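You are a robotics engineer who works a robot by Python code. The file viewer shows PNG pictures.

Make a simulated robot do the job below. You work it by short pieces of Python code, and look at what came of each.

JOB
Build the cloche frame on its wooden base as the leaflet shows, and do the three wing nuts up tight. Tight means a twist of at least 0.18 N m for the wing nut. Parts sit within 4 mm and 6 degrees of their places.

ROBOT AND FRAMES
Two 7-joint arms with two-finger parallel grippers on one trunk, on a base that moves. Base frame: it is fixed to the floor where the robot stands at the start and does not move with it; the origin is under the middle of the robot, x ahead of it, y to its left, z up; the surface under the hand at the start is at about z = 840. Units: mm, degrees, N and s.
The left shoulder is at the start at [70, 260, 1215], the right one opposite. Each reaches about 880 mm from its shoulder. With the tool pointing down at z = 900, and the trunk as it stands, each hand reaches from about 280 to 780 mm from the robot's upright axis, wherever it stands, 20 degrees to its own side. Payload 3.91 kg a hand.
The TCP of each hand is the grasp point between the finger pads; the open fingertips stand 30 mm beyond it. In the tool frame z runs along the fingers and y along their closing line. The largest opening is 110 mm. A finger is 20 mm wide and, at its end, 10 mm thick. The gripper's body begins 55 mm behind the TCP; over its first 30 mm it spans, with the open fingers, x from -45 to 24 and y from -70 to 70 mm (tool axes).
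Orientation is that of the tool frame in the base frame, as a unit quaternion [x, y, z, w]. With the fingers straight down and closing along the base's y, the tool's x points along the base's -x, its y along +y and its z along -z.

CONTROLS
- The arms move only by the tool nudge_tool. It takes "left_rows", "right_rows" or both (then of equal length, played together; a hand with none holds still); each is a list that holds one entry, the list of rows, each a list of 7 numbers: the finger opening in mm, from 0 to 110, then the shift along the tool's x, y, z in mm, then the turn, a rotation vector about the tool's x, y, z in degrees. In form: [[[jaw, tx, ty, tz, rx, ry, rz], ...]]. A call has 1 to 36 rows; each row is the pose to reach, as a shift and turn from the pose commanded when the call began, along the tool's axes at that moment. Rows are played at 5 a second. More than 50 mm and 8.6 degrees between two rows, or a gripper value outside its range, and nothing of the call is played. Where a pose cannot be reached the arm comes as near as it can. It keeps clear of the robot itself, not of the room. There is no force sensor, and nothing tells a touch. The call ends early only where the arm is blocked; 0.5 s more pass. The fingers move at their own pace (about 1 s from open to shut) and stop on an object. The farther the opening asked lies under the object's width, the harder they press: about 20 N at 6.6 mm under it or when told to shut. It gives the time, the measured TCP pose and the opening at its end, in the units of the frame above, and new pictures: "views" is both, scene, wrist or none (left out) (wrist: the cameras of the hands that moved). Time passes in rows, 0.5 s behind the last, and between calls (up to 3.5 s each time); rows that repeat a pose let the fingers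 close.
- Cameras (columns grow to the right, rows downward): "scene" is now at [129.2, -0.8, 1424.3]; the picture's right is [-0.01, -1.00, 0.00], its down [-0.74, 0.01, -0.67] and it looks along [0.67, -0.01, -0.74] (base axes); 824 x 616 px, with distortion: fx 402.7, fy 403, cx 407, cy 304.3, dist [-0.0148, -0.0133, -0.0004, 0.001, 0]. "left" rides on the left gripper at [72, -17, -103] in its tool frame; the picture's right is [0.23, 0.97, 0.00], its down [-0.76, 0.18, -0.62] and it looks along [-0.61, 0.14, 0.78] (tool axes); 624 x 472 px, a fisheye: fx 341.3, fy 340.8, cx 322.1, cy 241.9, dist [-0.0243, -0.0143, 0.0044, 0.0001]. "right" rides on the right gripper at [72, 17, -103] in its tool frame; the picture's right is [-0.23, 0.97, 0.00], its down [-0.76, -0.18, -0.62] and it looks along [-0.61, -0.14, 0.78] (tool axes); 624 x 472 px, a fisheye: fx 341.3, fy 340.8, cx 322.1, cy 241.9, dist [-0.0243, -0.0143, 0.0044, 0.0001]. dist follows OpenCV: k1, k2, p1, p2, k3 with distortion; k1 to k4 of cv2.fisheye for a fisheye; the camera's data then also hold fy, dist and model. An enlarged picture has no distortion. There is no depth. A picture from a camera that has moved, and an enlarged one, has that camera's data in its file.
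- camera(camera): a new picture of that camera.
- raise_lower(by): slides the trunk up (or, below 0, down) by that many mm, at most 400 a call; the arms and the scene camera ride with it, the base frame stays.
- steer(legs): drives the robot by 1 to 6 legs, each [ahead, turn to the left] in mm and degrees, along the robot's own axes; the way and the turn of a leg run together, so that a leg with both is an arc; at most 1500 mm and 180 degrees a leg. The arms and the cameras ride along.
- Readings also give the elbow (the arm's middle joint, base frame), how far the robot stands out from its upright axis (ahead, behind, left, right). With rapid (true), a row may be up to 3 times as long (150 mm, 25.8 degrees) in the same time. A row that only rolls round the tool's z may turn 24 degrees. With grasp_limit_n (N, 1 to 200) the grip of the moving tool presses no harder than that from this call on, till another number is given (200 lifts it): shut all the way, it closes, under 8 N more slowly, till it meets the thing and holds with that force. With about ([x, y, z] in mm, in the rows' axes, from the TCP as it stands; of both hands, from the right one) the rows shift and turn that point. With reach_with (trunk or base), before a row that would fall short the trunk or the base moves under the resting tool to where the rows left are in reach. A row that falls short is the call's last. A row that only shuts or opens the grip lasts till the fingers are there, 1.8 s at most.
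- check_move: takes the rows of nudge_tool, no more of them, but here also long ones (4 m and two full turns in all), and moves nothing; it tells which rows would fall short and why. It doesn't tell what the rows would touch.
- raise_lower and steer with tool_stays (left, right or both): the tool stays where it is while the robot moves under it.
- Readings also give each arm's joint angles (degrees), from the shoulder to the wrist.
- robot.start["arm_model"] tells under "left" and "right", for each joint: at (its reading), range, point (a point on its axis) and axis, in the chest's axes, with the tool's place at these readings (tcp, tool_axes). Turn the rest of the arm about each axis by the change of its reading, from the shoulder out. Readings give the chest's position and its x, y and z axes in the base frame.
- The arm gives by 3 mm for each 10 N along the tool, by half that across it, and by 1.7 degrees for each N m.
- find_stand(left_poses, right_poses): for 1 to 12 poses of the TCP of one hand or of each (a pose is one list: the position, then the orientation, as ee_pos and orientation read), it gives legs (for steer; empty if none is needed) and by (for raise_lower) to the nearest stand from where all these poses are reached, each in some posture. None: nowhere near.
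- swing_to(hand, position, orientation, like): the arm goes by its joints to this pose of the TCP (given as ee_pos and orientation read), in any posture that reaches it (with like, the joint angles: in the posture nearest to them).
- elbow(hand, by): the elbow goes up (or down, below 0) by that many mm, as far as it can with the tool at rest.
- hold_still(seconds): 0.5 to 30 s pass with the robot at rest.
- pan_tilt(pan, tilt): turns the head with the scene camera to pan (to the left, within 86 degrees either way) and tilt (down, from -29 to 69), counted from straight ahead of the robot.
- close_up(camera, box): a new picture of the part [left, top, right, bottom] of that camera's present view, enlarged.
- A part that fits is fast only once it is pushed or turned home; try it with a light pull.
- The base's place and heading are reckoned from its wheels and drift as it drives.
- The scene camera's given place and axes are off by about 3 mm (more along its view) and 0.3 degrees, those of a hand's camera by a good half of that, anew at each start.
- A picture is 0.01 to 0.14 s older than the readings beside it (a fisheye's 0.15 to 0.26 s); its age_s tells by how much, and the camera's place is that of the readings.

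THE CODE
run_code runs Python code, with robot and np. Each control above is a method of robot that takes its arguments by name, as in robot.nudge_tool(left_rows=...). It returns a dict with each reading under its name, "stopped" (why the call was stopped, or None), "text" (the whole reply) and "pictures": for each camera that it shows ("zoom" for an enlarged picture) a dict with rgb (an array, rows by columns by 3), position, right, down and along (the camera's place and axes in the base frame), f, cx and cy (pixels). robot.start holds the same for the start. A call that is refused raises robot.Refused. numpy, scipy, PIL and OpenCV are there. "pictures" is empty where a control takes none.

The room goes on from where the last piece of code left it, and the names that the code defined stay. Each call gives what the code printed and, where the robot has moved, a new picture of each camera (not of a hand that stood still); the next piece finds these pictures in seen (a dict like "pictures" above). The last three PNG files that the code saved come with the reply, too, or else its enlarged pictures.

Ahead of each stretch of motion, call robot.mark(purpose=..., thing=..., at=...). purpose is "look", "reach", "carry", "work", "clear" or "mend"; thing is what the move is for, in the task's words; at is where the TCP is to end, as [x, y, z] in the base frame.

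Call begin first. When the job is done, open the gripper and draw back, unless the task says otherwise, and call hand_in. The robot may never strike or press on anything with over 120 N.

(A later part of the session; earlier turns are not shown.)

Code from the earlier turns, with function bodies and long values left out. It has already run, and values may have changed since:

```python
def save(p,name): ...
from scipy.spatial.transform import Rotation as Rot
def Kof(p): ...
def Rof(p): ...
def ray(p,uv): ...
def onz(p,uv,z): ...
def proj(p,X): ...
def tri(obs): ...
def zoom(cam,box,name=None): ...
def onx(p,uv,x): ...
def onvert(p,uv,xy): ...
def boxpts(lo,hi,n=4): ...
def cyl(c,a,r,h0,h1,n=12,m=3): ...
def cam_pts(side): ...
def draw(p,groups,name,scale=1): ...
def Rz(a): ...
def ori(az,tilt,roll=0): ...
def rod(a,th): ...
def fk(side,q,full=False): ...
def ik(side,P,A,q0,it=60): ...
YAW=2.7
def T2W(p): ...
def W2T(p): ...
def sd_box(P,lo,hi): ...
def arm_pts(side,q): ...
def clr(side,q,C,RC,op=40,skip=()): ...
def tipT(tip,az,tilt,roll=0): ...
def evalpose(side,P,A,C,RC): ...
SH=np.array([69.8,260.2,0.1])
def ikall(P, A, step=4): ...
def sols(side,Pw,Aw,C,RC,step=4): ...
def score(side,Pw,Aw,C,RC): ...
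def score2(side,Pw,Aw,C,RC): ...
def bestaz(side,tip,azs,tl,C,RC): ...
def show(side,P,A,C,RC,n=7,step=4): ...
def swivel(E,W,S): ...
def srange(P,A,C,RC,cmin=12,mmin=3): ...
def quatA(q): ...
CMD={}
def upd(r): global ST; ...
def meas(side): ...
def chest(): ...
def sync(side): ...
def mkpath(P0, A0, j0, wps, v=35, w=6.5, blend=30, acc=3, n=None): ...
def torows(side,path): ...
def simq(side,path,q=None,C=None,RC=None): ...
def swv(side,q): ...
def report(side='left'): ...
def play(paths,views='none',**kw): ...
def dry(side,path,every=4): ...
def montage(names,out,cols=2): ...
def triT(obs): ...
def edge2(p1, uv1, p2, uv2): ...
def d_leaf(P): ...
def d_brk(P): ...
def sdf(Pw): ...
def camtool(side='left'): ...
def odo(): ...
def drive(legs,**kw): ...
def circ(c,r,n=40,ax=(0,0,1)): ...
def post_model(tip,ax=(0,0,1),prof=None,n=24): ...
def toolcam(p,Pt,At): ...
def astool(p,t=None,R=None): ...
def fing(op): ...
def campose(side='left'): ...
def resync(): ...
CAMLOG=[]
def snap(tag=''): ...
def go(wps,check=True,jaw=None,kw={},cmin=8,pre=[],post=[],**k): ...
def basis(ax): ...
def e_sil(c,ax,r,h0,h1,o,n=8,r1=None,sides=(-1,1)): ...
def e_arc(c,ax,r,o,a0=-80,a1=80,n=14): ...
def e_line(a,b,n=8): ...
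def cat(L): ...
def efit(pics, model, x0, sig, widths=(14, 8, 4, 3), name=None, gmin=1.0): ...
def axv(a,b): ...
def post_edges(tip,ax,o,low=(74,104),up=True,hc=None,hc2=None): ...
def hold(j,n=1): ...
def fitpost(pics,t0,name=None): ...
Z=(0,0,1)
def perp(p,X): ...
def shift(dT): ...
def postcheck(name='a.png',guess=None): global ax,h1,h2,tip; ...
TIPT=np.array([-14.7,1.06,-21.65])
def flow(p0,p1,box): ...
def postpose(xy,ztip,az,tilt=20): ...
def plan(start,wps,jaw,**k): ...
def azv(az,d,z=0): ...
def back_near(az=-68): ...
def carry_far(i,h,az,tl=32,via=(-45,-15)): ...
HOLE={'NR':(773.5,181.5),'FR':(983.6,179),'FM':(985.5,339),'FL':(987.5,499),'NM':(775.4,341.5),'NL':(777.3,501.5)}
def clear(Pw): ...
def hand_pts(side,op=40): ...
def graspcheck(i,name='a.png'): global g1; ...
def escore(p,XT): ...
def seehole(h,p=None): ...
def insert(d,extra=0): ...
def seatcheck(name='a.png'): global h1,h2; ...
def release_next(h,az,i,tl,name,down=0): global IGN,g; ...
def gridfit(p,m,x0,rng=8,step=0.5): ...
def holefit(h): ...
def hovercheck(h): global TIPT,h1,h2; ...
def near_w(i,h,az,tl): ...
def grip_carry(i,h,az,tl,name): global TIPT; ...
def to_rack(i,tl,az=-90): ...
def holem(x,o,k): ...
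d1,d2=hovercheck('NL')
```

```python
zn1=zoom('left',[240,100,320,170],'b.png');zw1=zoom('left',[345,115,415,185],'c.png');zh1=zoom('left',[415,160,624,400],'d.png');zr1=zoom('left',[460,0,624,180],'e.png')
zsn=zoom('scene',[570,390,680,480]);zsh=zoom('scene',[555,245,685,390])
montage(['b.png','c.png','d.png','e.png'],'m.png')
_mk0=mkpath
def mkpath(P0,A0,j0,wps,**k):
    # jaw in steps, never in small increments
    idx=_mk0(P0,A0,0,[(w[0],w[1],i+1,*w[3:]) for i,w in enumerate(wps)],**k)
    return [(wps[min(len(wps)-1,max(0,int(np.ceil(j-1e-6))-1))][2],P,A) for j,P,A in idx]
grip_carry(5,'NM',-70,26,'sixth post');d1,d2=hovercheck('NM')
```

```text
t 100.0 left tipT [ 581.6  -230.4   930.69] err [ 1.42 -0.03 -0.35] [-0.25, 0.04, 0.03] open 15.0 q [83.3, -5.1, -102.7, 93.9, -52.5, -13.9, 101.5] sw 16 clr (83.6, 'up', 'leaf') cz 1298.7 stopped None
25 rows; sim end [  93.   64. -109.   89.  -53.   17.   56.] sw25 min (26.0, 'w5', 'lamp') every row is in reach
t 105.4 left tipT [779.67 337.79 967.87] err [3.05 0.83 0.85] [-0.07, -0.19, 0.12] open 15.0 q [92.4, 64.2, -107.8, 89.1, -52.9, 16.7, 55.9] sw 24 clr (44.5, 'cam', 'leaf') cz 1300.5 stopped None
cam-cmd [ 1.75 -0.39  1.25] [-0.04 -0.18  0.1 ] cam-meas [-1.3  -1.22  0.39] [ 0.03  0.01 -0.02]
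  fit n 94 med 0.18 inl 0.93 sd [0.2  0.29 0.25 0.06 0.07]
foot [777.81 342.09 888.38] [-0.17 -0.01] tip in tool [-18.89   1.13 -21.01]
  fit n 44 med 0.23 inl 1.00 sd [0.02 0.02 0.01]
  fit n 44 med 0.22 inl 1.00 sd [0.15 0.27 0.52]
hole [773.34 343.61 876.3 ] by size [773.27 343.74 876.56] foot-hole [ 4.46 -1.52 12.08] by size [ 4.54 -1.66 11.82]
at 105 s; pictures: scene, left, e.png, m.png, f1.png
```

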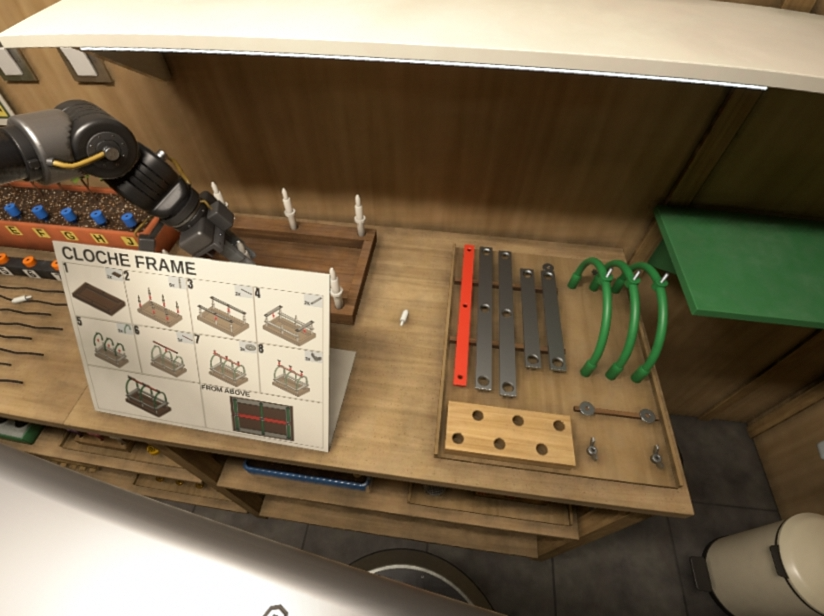

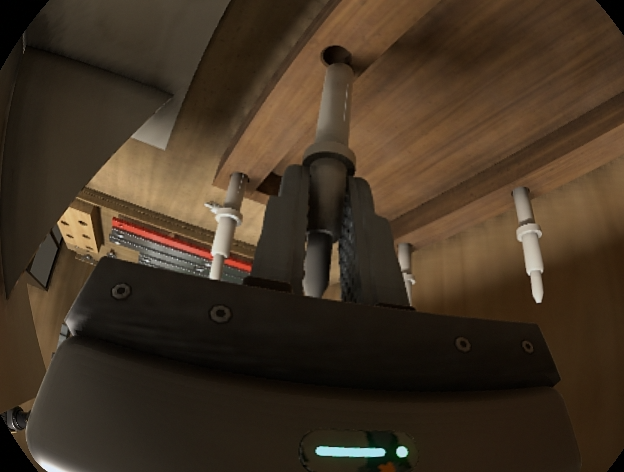

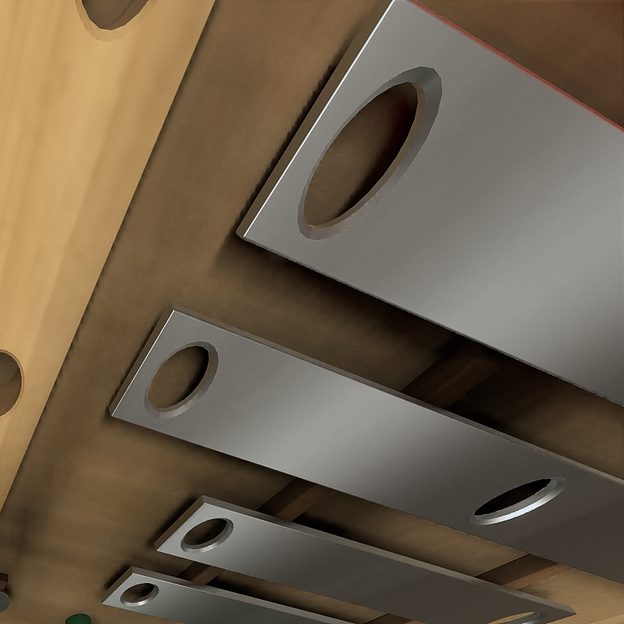

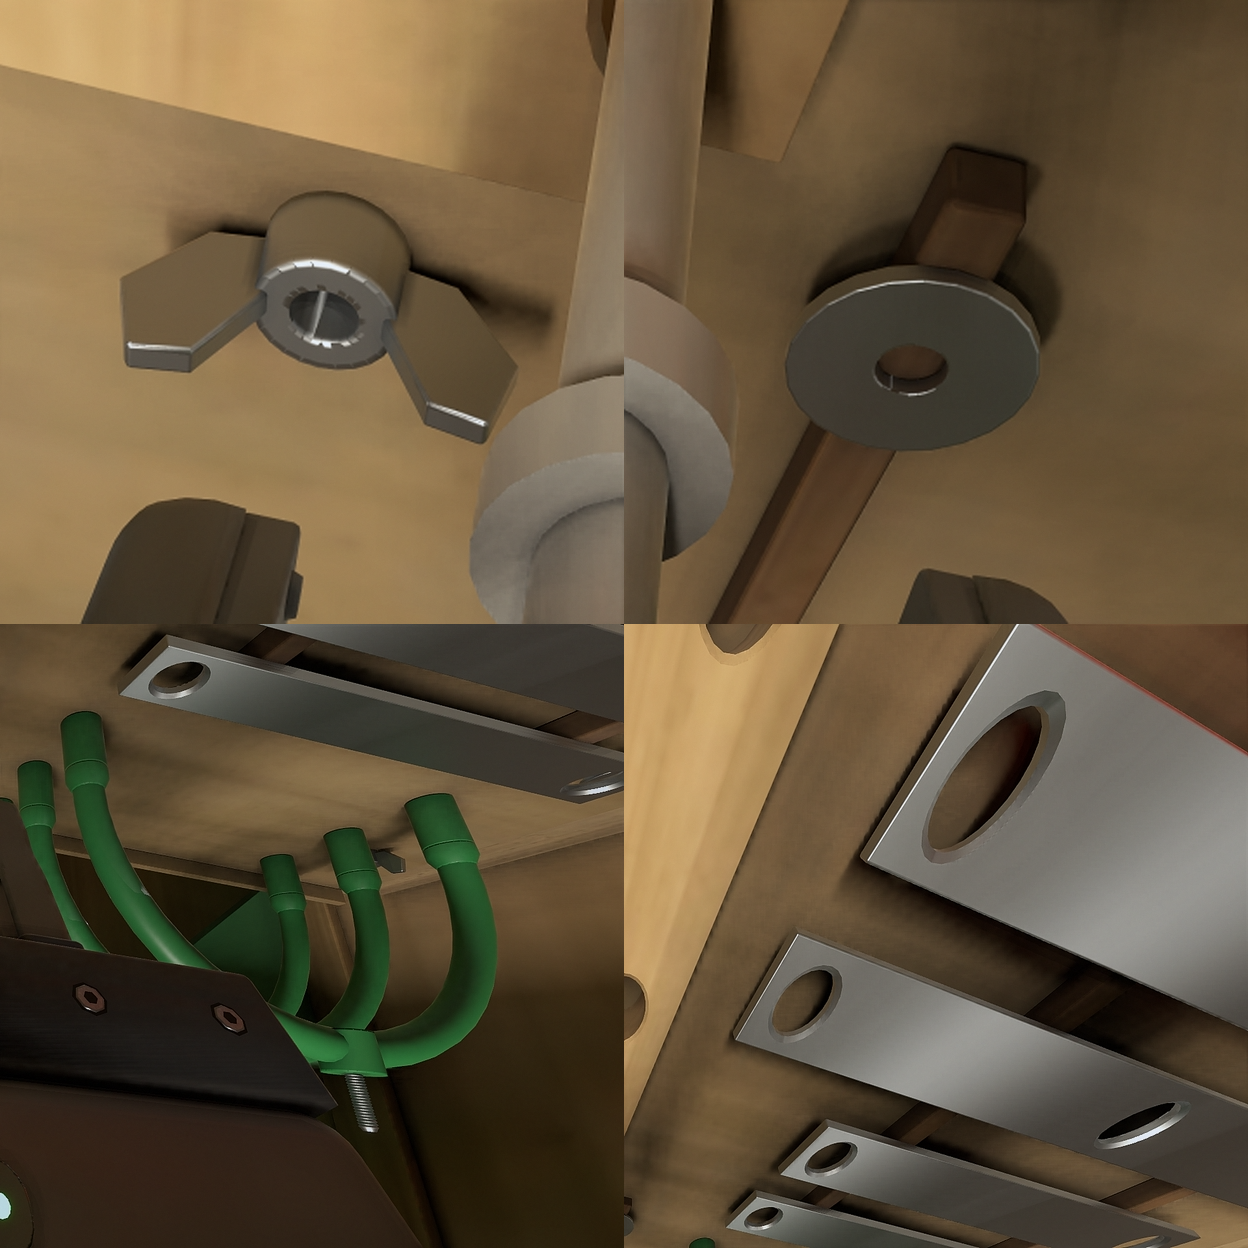

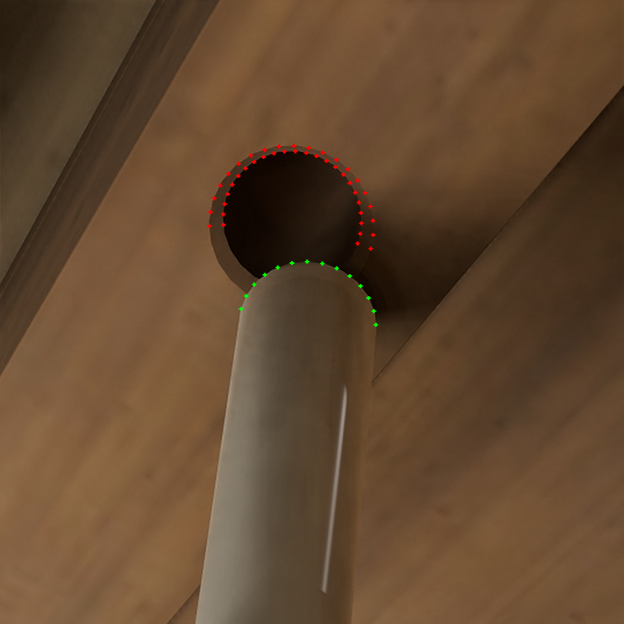

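```python
insert(0.4*d1+0.6*d2,0.8);hh=seatcheck()
sr=zoom('scene',[440,235,580,405],'b.png')
```

```text
10 rows; sim end [  87.   64. -109.   88.  -48.   15.   55.] sw27 min (26.6, 'w6', 'leaf') every row is in reach
t 107.6 left tipT [775.05 332.73 953.51] err [ 2.63 -5.45 27.67] [-0.83, -0.98, -0.08] open 15.1 q [92.2, 63.9, -111.5, 88.4, -48.1, 17.4, 55.8] sw 27 clr (33.9, 'w6', 'leaf') cz 1296.3 stopped None
cam-cmd [ 1.43 -4.19 28.56] [-0.77 -1.23  0.03] cam-meas [-1.2   1.26  0.88] [ 0.07 -0.25  0.11]
  fit n 44 med 0.32 inl 0.89 sd [0.3  0.49 0.23 0.22 0.35]
  fit n 0 med nan inl nan sd [3.  0.3 0.3]
tip [ 771.81  341.04 1010.28] tilt [-0.75 -0.34] in tool [-19.     1.17 -23.06] tip above base [144.75   0.     0.  ]
at 108 s; pictures: scene, right, left, a.png, b.png
```

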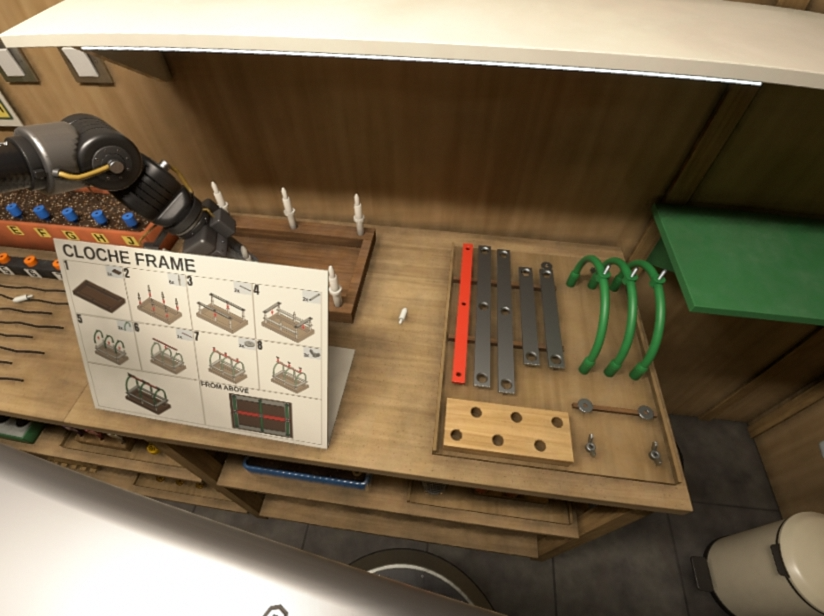

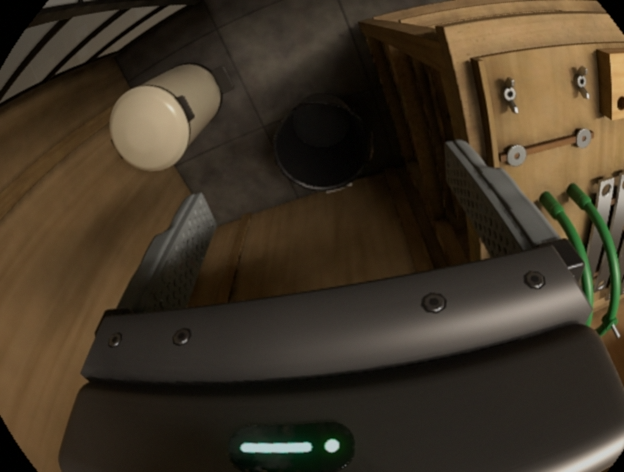

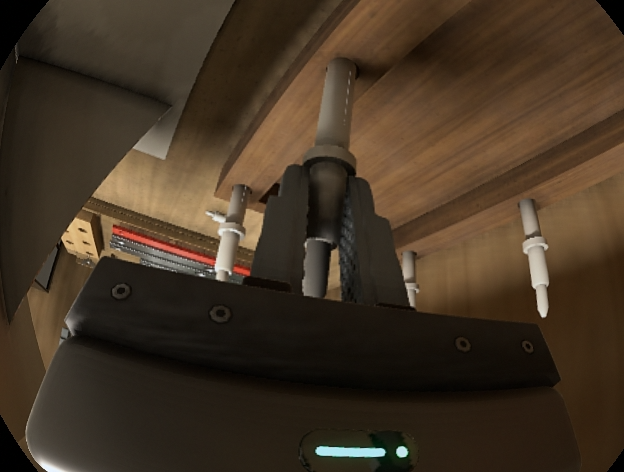

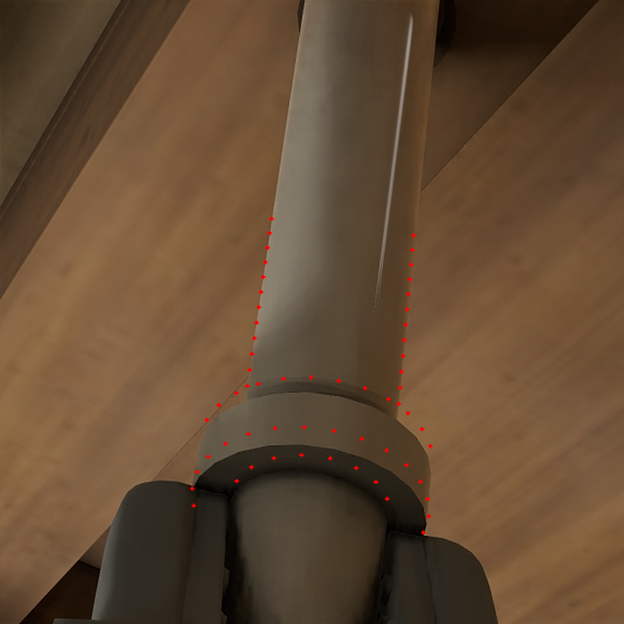

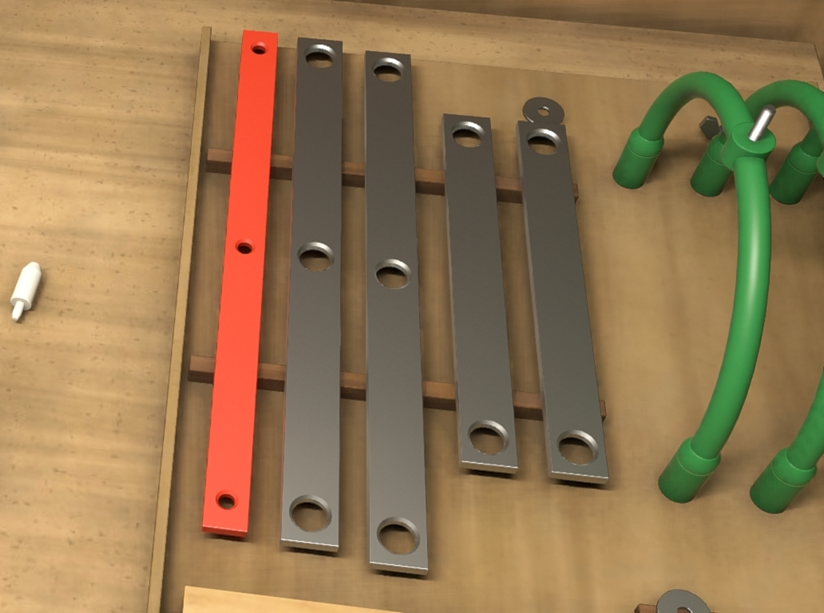

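```python
zj=zoom('left',[295,30,385,120],'b.png')
robot.mark(purpose='mend',thing='sixth post',at=shift([0,0,35])[0].round().tolist())
r=go([(*shift([0,0,35]),0)],v=10,blend=1);snap('up')
TIPT=TIPT+CMD['left'][1].T@[0,0,3]
d1,d2=hovercheck('NM')
```

```text
6 rows; sim end [  94.   64. -112.   88.  -51.   18.   56.] sw27 min (26.9, 'w6', 'leaf') every row is in reach
t 109.3 left tipT [773.02 338.96 960.42] err [ 1.    0.34 -0.13] [0.06, -0.01, 0.09] open 15.1 q [93.9, 64.6, -110.7, 90.1, -51.4, 16.8, 56.4] sw 26 clr (39.6, 'w6', 'leaf') cz 1296.8 stopped None
cam-cmd [ 1.39  0.98 -0.34] [-0.1  -0.08  0.1 ] cam-meas [ 0.39  0.65 -0.21] [-0.15 -0.08  0.01]
  fit n 81 med 0.38 inl 0.80 sd [0.22 0.36 0.28 0.08 0.12]
foot [772.5  347.11 885.75] [-1.08  0.79] tip in tool [-17.09   0.15 -27.84]
  fit n 27 med 0.56 inl 0.78 sd [0.04 0.03 0.01]
  fit n 33 med 0.37 inl 0.88 sd [0.23 0.37 0.69]
hole [773.28 346.71 876.3 ] by size [771.4  349.89 882.11] foot-hole [-0.78  0.4   9.45] by size [ 1.1  -2.78  3.64]
at 109 s; pictures: scene, right, left, b.png, f1.png
```

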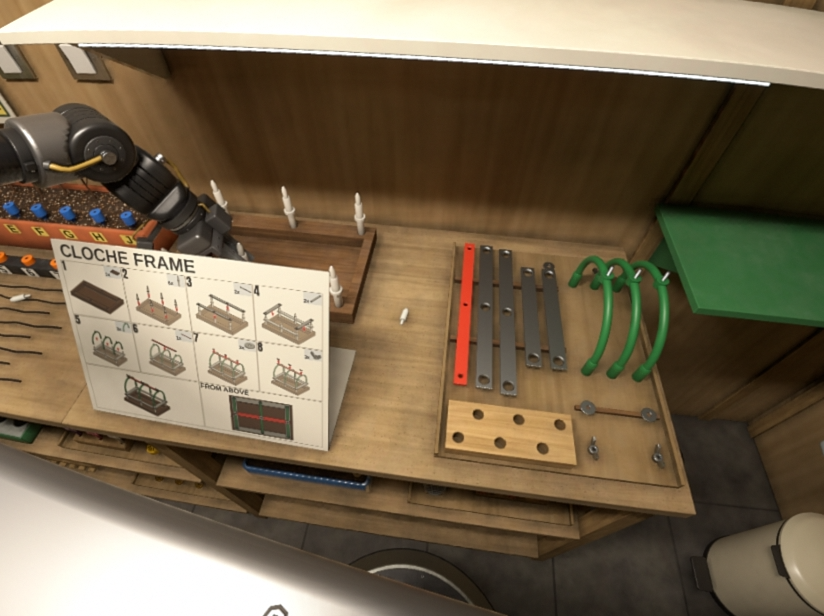

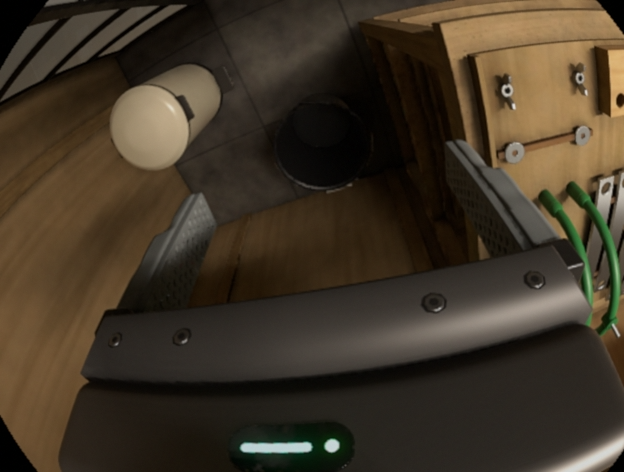

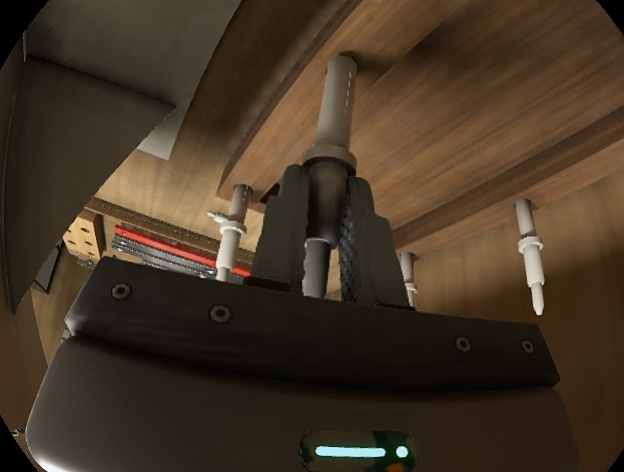

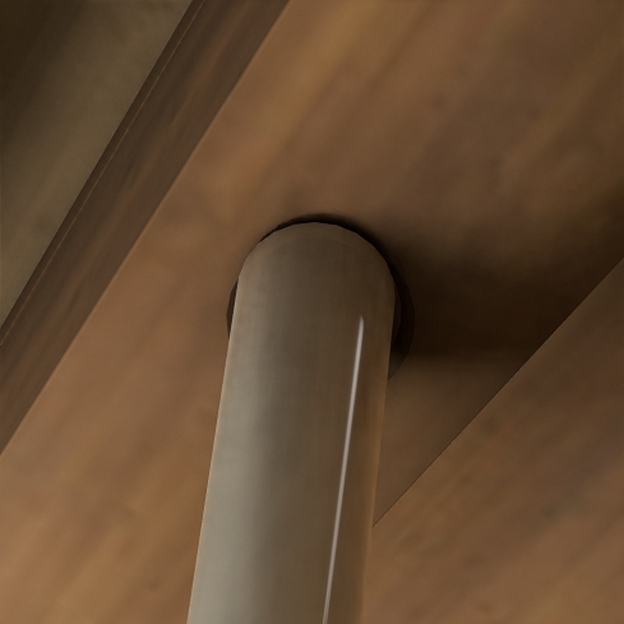

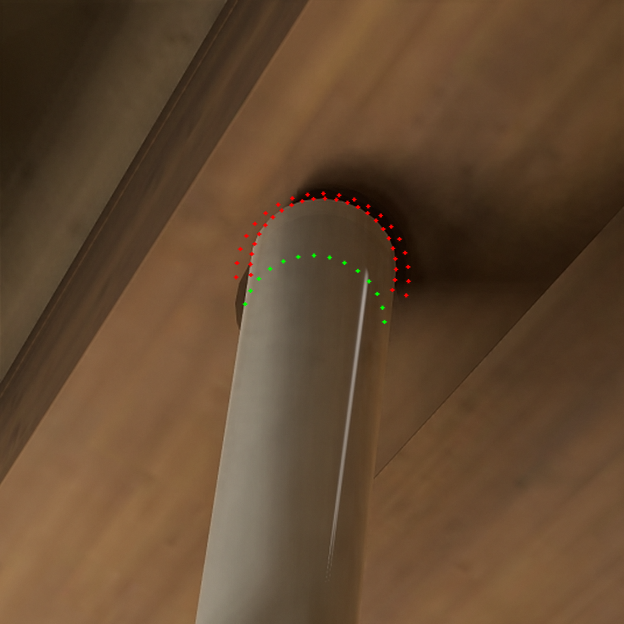

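```python
p=snap('up2');P,A=CAMLOG[-1][1:3]
h1=zoom('left',[275,25,395,185]);h2=zoom('left',[295,25,385,115]);h3=zoom('left',[285,135,370,300])
def pm(x,o,k):
    ax=axv(x[3],x[4]);t=x[:3]+60*ax
    if k==2: return cat([e_arc(t-ax*60,ax,12,o,-80,80,12),e_arc(t-ax*66,ax,12,o,-70,70,12),e_arc(t-ax*60,ax,8,o,-60,60,8),e_arc(t-ax*26,ax,5,o,-60,60,8),e_sil(t,ax,5,-22,-12,o,5,sides=(1,-1))])
    return cat([post_edges(t,ax,o,low=(74,125),up=False),e_arc(t-134*ax,ax,8,o,-60,60,14)])
c0=P+A@TIPT;best=None
import io,contextlib
tt=P+A@[-18.9,1.1,-21]+[0,0,3-60]
for a in(0,2,4,6):
    d=-Rz(-70+YAW)@[1,0,0]
    with contextlib.redirect_stdout(io.StringIO()):x=efit([h1,h2,h3],pm,[*tt,-a*d[0],-a*d[1]],[3,3,3,3,3],widths=(20,12,6,3))
    s=np.mean([escore(h,pm(x,np.array(h['position']),k)) for k,h in enumerate([h1,h2,h3])]);print(a,x,s)
    if best is None or s>best[0]:best=(s,x)
x=efit([h1,h2,h3],pm,best[1],[3,3,3,3,3],widths=(3,2),name='f%d.png');ax=axv(x[3],x[4]);tip=x[:3]+60*ax;foot=tip-134*ax;print('foot',W2T(foot),'tilt',x[3:],'tip in tool',A.T@(tip-P),'axis in tool',A.T@ax)
save(h2,'g.png');montage(['f0.png','f1.png','f2.png','g.png'],'a.png')
```

```text
cam-cmd [ 1.39  0.98 -0.34] [-0.1  -0.08  0.1 ] cam-meas [ 0.39  0.65 -0.21] [-0.15 -0.08  0.01]
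0 [754.59 382.82 958.11   0.01  -1.27] 6.449073638743307
2 [754.85 382.37 957.5    0.61  -2.4 ] 6.365471409447044
4 [754.87 382.43 957.25   1.61  -4.23] 7.562454825330801
6 [754.88 382.41 957.23   1.61  -4.23] 7.56276893057126
  fit n 146 med 0.23 inl 0.92 sd [0.06 0.09 0.09 0.03 0.04]
foot [770.22 352.01 883.52] tilt [ 1.6  -4.21] tip in tool [-22.97   0.92 -22.06] axis in tool [-0.51 -0.   -0.86]
at 109 s; pictures: f2.png, g.png, a.png
```

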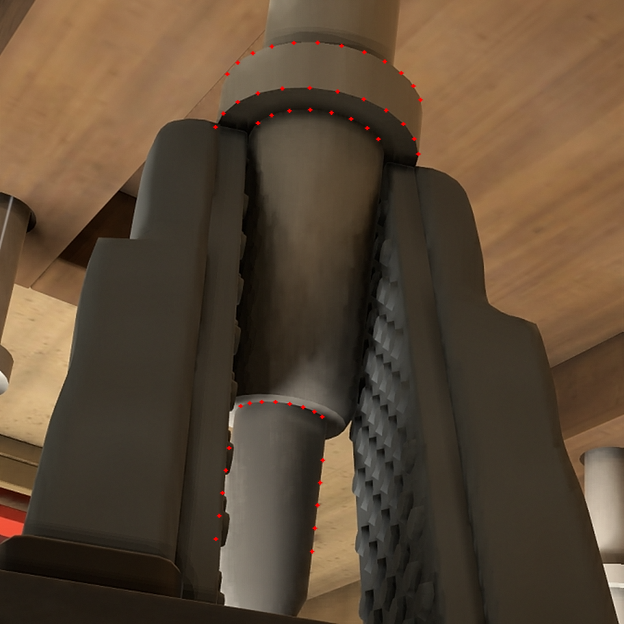

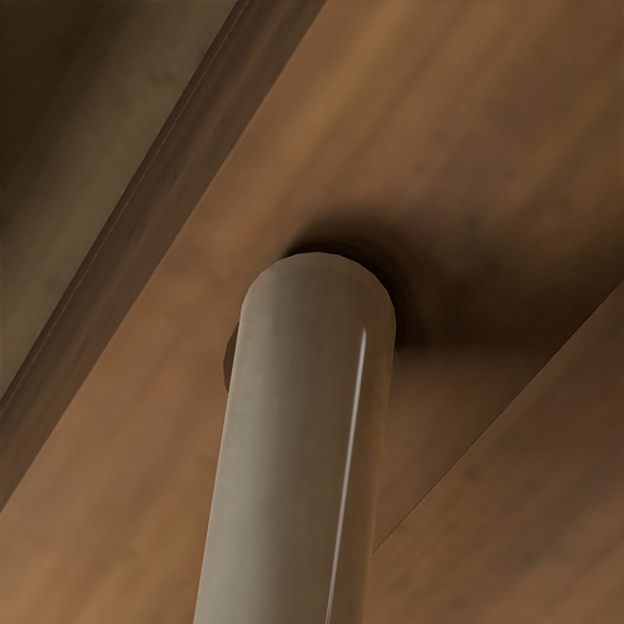

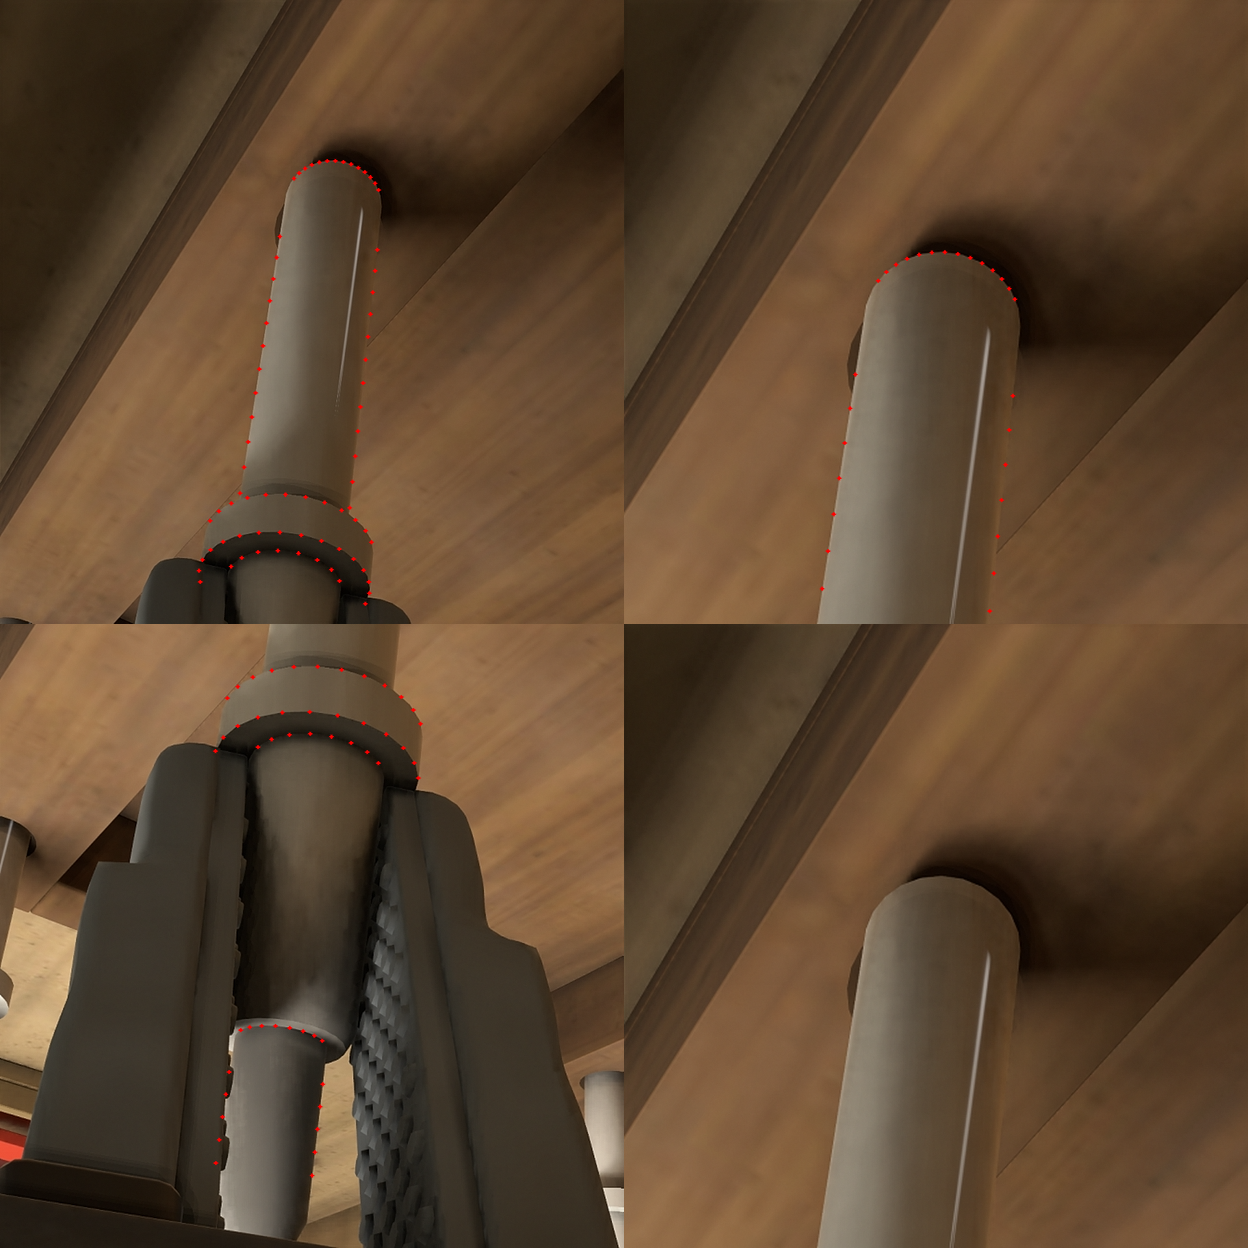

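```python
Rfix=Rz(-6)@Rot.from_rotvec(np.cross(ax,[0,0,1.])).as_matrix();footT=A.T@(foot-P);Pc,Ac=CMD['left'];An=Rfix@Ac
tgt=T2W([773.3,343.6,883.5]);Pn=tgt-(P-Pc)*0.5-An@footT;TIPT=A.T@(tip-P)
robot.mark(purpose='mend',thing='sixth post',at=Pn.round().tolist())
pc=mkpath(Pn,An,0,[(Pn+[0,0,-36],An,0)]);print([x[2] for x in simq('left',pc)])
r=go([(Pn,An,0)],v=6,w=2.5,blend=1,post=[0])
```

```text
[(40.7, 'w6', 'leaf'), (35.4, 'w6', 'leaf'), (34.4, 'w6', 'leaf'), (33.3, 'w6', 'leaf')]
6 rows; sim end [  93.   65. -111.   87.  -49.   24.   49.] sw27 min (38.4, 'w6', 'leaf') every row is in reach
t 110.8 left tipT [773.79 335.61 962.2 ] err [ 0.46 -0.62  1.09] [0.17, 0.11, 0.27] open 15.0 q [92.6, 64.5, -110.7, 86.3, -49.5, 23.7, 48.8] sw 26 clr (43.8, 'w6', 'leaf') cz 1296.9 stopped None
at 111 s; pictures: scene, left
```

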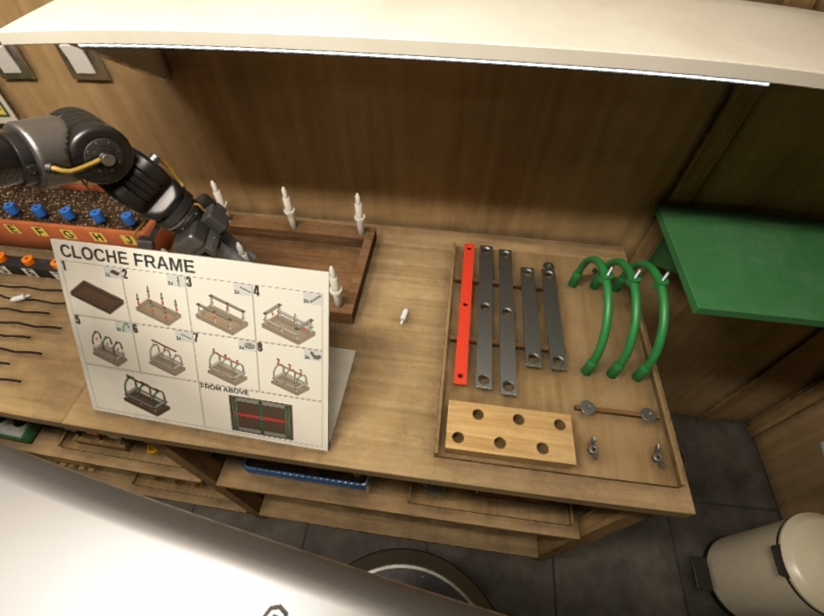

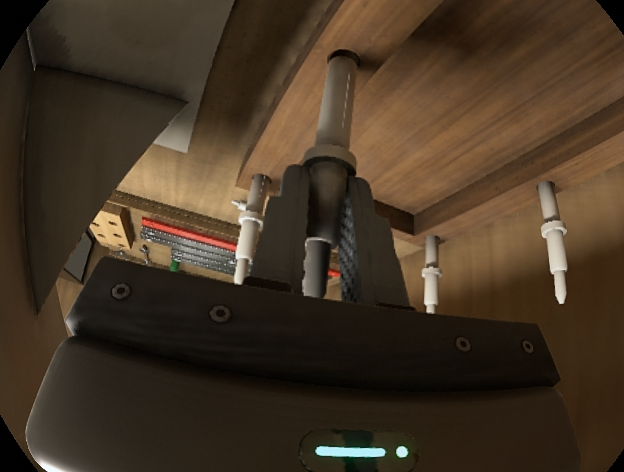

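```python
snap('hov');HOLE['NM']=(773.5,343.5);d1,d2=hovercheck('NM')
```

```text
cam-cmd [1.02 0.04 1.28] [ 0.07 -0.09  0.16] cam-meas [0.56 0.66 0.19] [-0.1  -0.21 -0.11]
  fit n 94 med 0.17 inl 0.98 sd [0.17 0.34 0.22 0.05 0.09]
foot [773.85 343.14 884.66] [ 0.07 -0.26] tip in tool [-23.15   1.08 -21.62]
  fit n 42 med 0.29 inl 0.95 sd [0.02 0.02 0.01]
  fit n 41 med 0.21 inl 1.00 sd [0.14 0.3  0.48]
hole [775.08 341.04 876.3 ] by size [774.56 342.37 878.32] foot-hole [-1.23  2.1   8.36] by size [-0.71  0.78  6.34]
at 111 s; pictures: f1.png
```

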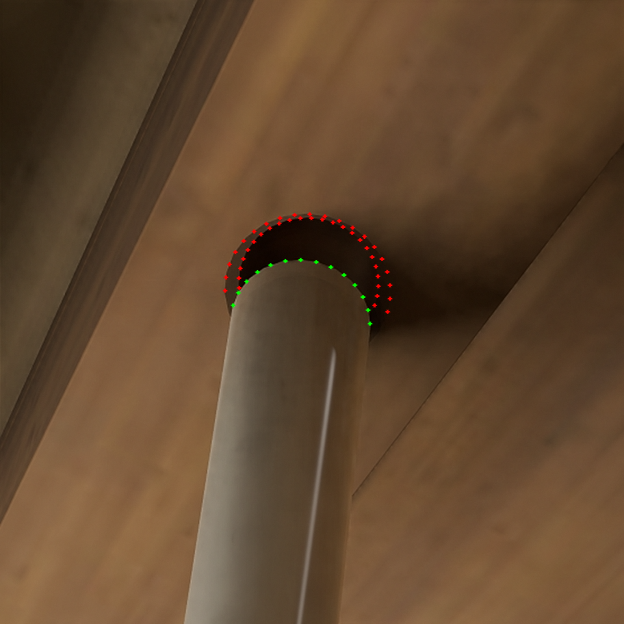

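```python
robot.mark(purpose='work',thing='sixth post',at=shift([1,-1.4,-36])[0].round().tolist())
r=go([(*shift([0.9,-1.4,-3]),0),(*shift([0.9,-1.4,-14]),0)],v=4,blend=1);snap('in');zj=zoom('left',[295,30,385,120],'b.png')
```

```text
6 rows; sim end [  91.   64. -111.   86.  -47.   23.   48.] sw27 min (38.0, 'w6', 'leaf') every row is in reach
t 112.2 left tipT [776.   335.81 947.2 ] err [1.77 0.98 0.09] [0.17, 0.11, 0.27] open 15.0 q [90.5, 63.8, -110.6, 85.3, -47.7, 23.3, 48.5] sw 27 clr (39.3, 'w6', 'leaf') cz 1296.9 stopped None
cam-cmd [-0.01  0.15 -0.59] [ 0.21 -0.07  0.13] cam-meas [-1.78 -0.82 -0.68] [ 0.04 -0.18 -0.13]
at 112 s; pictures: scene, left, b.png
```

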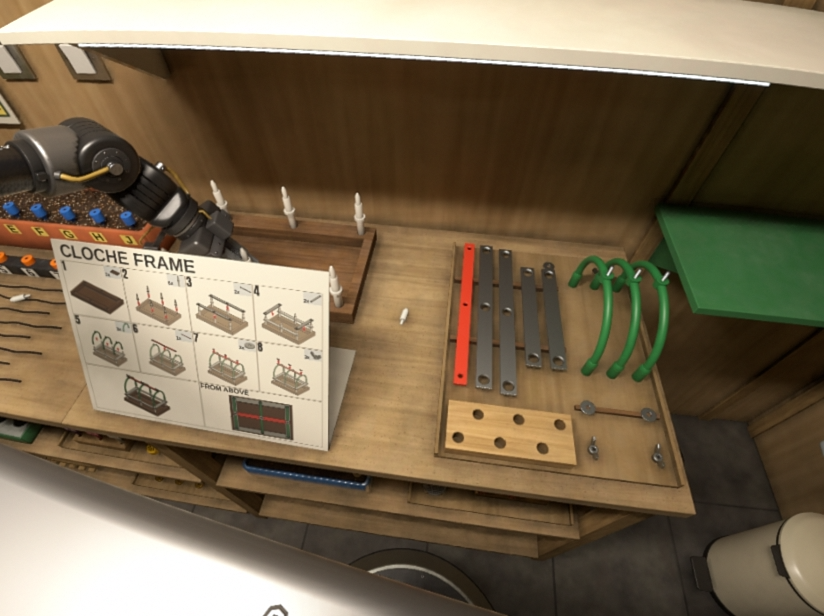

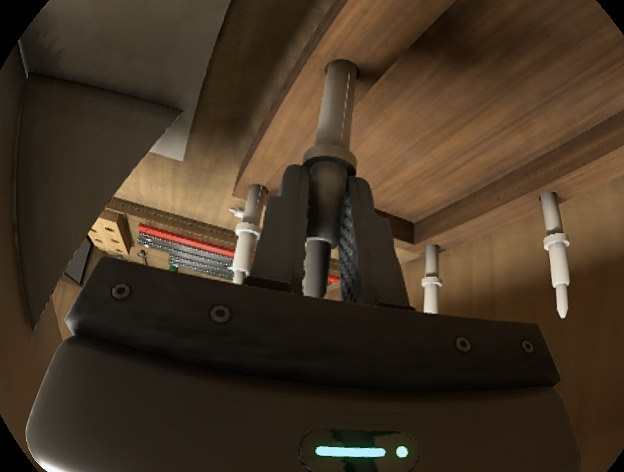

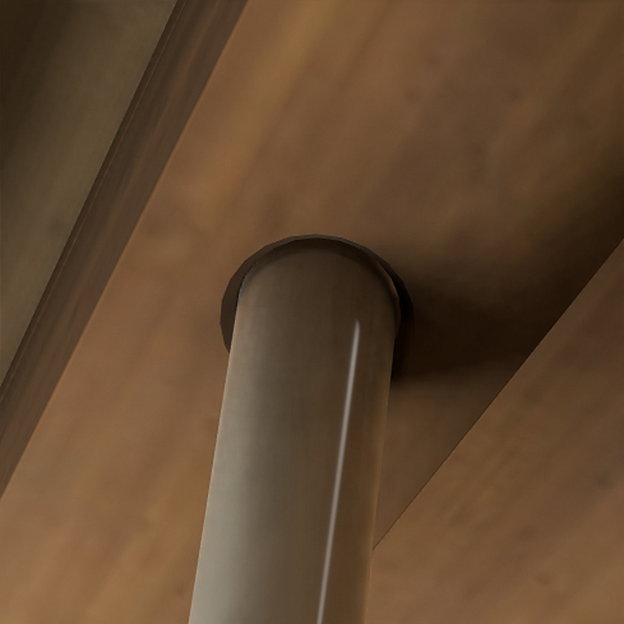

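```python
r=go([(*shift([0,0,-22.5]),0)],v=6,blend=1);snap('in');hh=seatcheck()
```

```text
6 rows; sim end [  87.   63. -111.   84.  -45.   23.   48.] sw29 min (34.1, 'w6', 'leaf') every row is in reach
t 113.4 left tipT [776.34 333.54 926.52] err [ 2.17 -1.25  1.89] [0.08, 0.14, 0.09] open 15.0 q [87.5, 62.9, -110.6, 83.7, -45.3, 23.1, 47.7] sw 29 clr (35.8, 'w6', 'leaf') cz 1296.9 stopped None
cam-cmd [-0.54 -0.33  0.81] [0.02 0.1  0.21] cam-meas [-2.7   0.92 -1.08] [-0.06 -0.04  0.12]
  fit n 58 med 0.24 inl 0.91 sd [0.27 0.53 0.26 0.16 0.32]
  fit n 24 med 0.36 inl 1.00 sd [0.29 0.11 0.23]
tip [773.51 340.75 981.46] tilt [ 0.22 -0.14] in tool [-23.07   1.14 -21.4 ] tip above base [107.74   0.17   0.29]
at 113 s; pictures: scene, left, a.png
```

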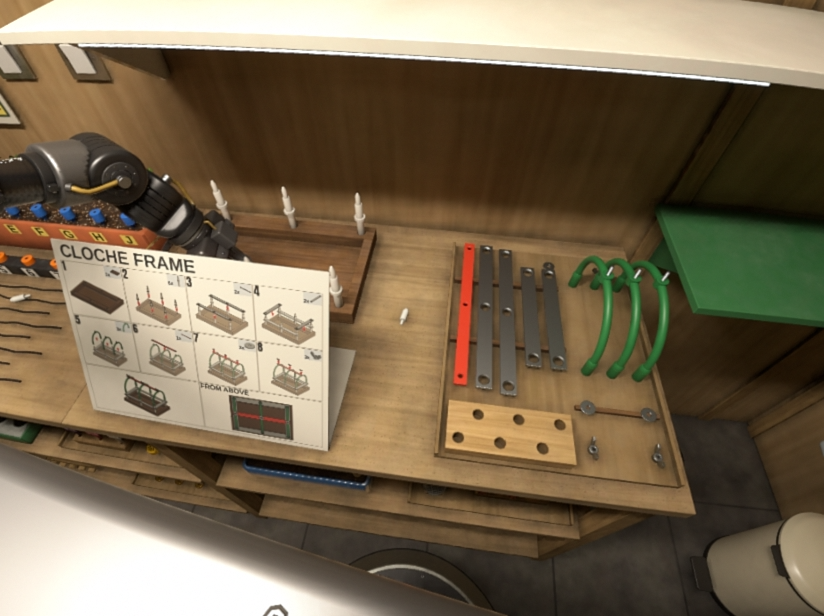

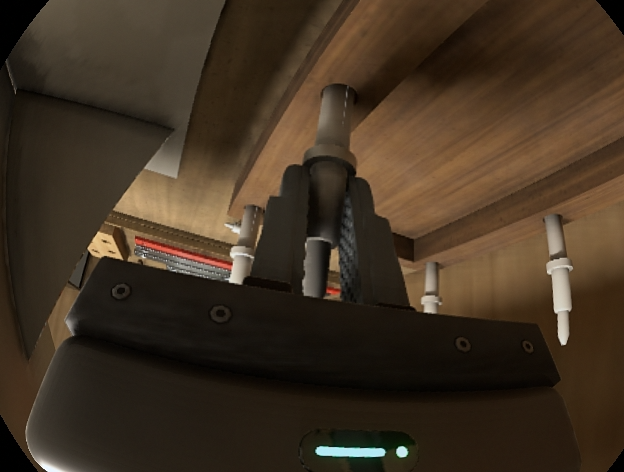

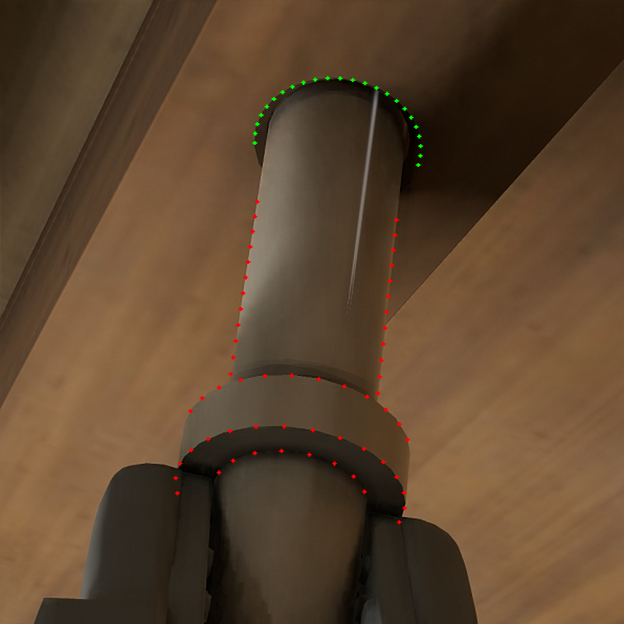

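```python
sr=zoom('scene',[440,235,580,405],'b.png')
zR=862.0
for n,uv in [('red',[(226,499),(245,246),(259,48)]),('l1',[(310,512),(316,254),(320,54)]),('l2',[(398,534),(393,272),(388,68)]),('s1',[(488,436),(467,132)]),('s2',[(577,445),(543,139)])]:
    pass
print(triT([(zr1,(371,152)),(sr,(318,515))]),triT([(zr1,(181,380)),(sr,(405,537))]),triT([(zr1,(206,533)),(sr,(495,439))]))
C0,_=chest()
def srange2(P,A,C,RC,cmin=12,mmin=3):
    o=sols('left',P,A,C,RC,2)
    if o is None:return None
    q,d,mar,E=o;S=RC@SH+C;sw=swivel(E,np.tile(P-190*A[:,2],(len(E),1)),S)
    ok=(d>cmin)&(mar>mmin)&(q[:,0]>10)&(q[:,2]<0)&(q[:,4]<0)&(sw>-40)&(sw<100)
    if not ok.any():return None
    k=np.argmax(np.where(ok,d,-9));return int(sw[ok].min()),int(sw[ok].max()),int(d[k]),int(q[k,6])
for tl in(35,42):
 for h in(-15,-22,-30):
  for cz in(1240,1290,1340):
    C=np.array([C0[0],C0[1],cz]);RC=Rz(h)
    print(tl,h,cz,[srange2(*tipT(t,a,tl,180),C,RC) for t,a in[([818,-140,860],0),([984,343,992],90),([984,343,925],90),([774,343,992],90),([774,343,925],90),([879,183,992],0),([879,503,992],0),([879,503,930],0)]])
```

```text
(array([ 653.44, -102.26,  860.39]), array([0.97, 0.97])) (array([ 621.19, -134.56,  908.97]), array([1.2, 1.2])) (array([ 698.39, -186.9 ,  874.49]), array([0.2, 0.2]))
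35 -15 1240 [(21, 66, 92, 24), None, None, None, None, (16, 44, 30, -12), (-6, 14, 56, -74), (0, 25, 33, -72)]
35 -15 1290 [(14, 62, 89, 20), None, None, None, None, (10, 45, 26, -14), (-1, 20, 56, -74), (5, 33, 34, -78)]
35 -15 1340 [(6, 61, 94, 16), None, None, None, (55, 61, 36, 70), (-7, 48, 31, -40), (7, 32, 56, -70), (7, 42, 34, -84)]
35 -22 1240 [(28, 62, 68, 16), None, None, None, None, (21, 39, 27, -12), (-14, 39, 57, -62), (0, 38, 33, -74)]
35 -22 1290 [(11, 62, 68, 10), None, None, None, None, (14, 36, 24, -16), (-16, 40, 56, -66), (18, 39, 34, -80)]
35 -22 1340 [(4, 60, 76, 0), None, None, None, (57, 57, 18, 74), (0, 43, 28, -34), (-19, 38, 56, -72), None]
35 -30 1240 [(35, 61, 51, 24), None, None, None, None, (26, 26, 25, -14), (-13, 62, 57, -62), (1, 59, 32, -76)]
35 -30 1290 [(23, 61, 60, 16), None, None, None, None, (18, 29, 22, -20), (-25, 58, 56, -70), (-3, 56, 34, -82)]
35 -30 1340 [(0, 60, 67, 4), None, None, None, None, (1, 37, 27, -32), (-36, 59, 56, -104), (-6, 53, 34, -86)]
42 -15 1240 [(20, 65, 99, 28), None, None, None, None, (17, 45, 48, -10), (12, 19, 29, -72), None]
42 -15 1290 [(16, 62, 98, 24), None, None, None, None, (-1, 43, 47, -14), (19, 19, 29, -76), None]
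42 -15 1340 [(10, 59, 103, 18), (-39, -39, 12, -72), None, None, None, (-13, 45, 46, -18), (23, 29, 29, -74), None]
42 -22 1240 [(32, 63, 75, 24), None, None, None, None, (20, 40, 48, -10), (-25, 45, 31, -59), None]
42 -22 1290 [(11, 64, 77, 16), None, None, None, None, (7, 42, 47, -14), (-27, 43, 30, -64), None]
42 -22 1340 [(8, 60, 80, 8), None, None, None, None, (-8, 42, 46, -22), (-31, 42, 30, -110), None]
42 -30 1240 [(42, 64, 54, 34), None, None, None, None, (22, 22, 48, -12), (-29, 51, 31, -59), None]
42 -30 1290 [(35, 61, 61, 26), None, None, None, None, (11, 31, 46, -18), (-36, 49, 30, -64), None]
42 -30 1340 [(3, 60, 74, 12), None, None, None, None, (-5, 35, 45, -26), (-39, 47, 30, -112), None]
at 113 s; pictures: b.png
```

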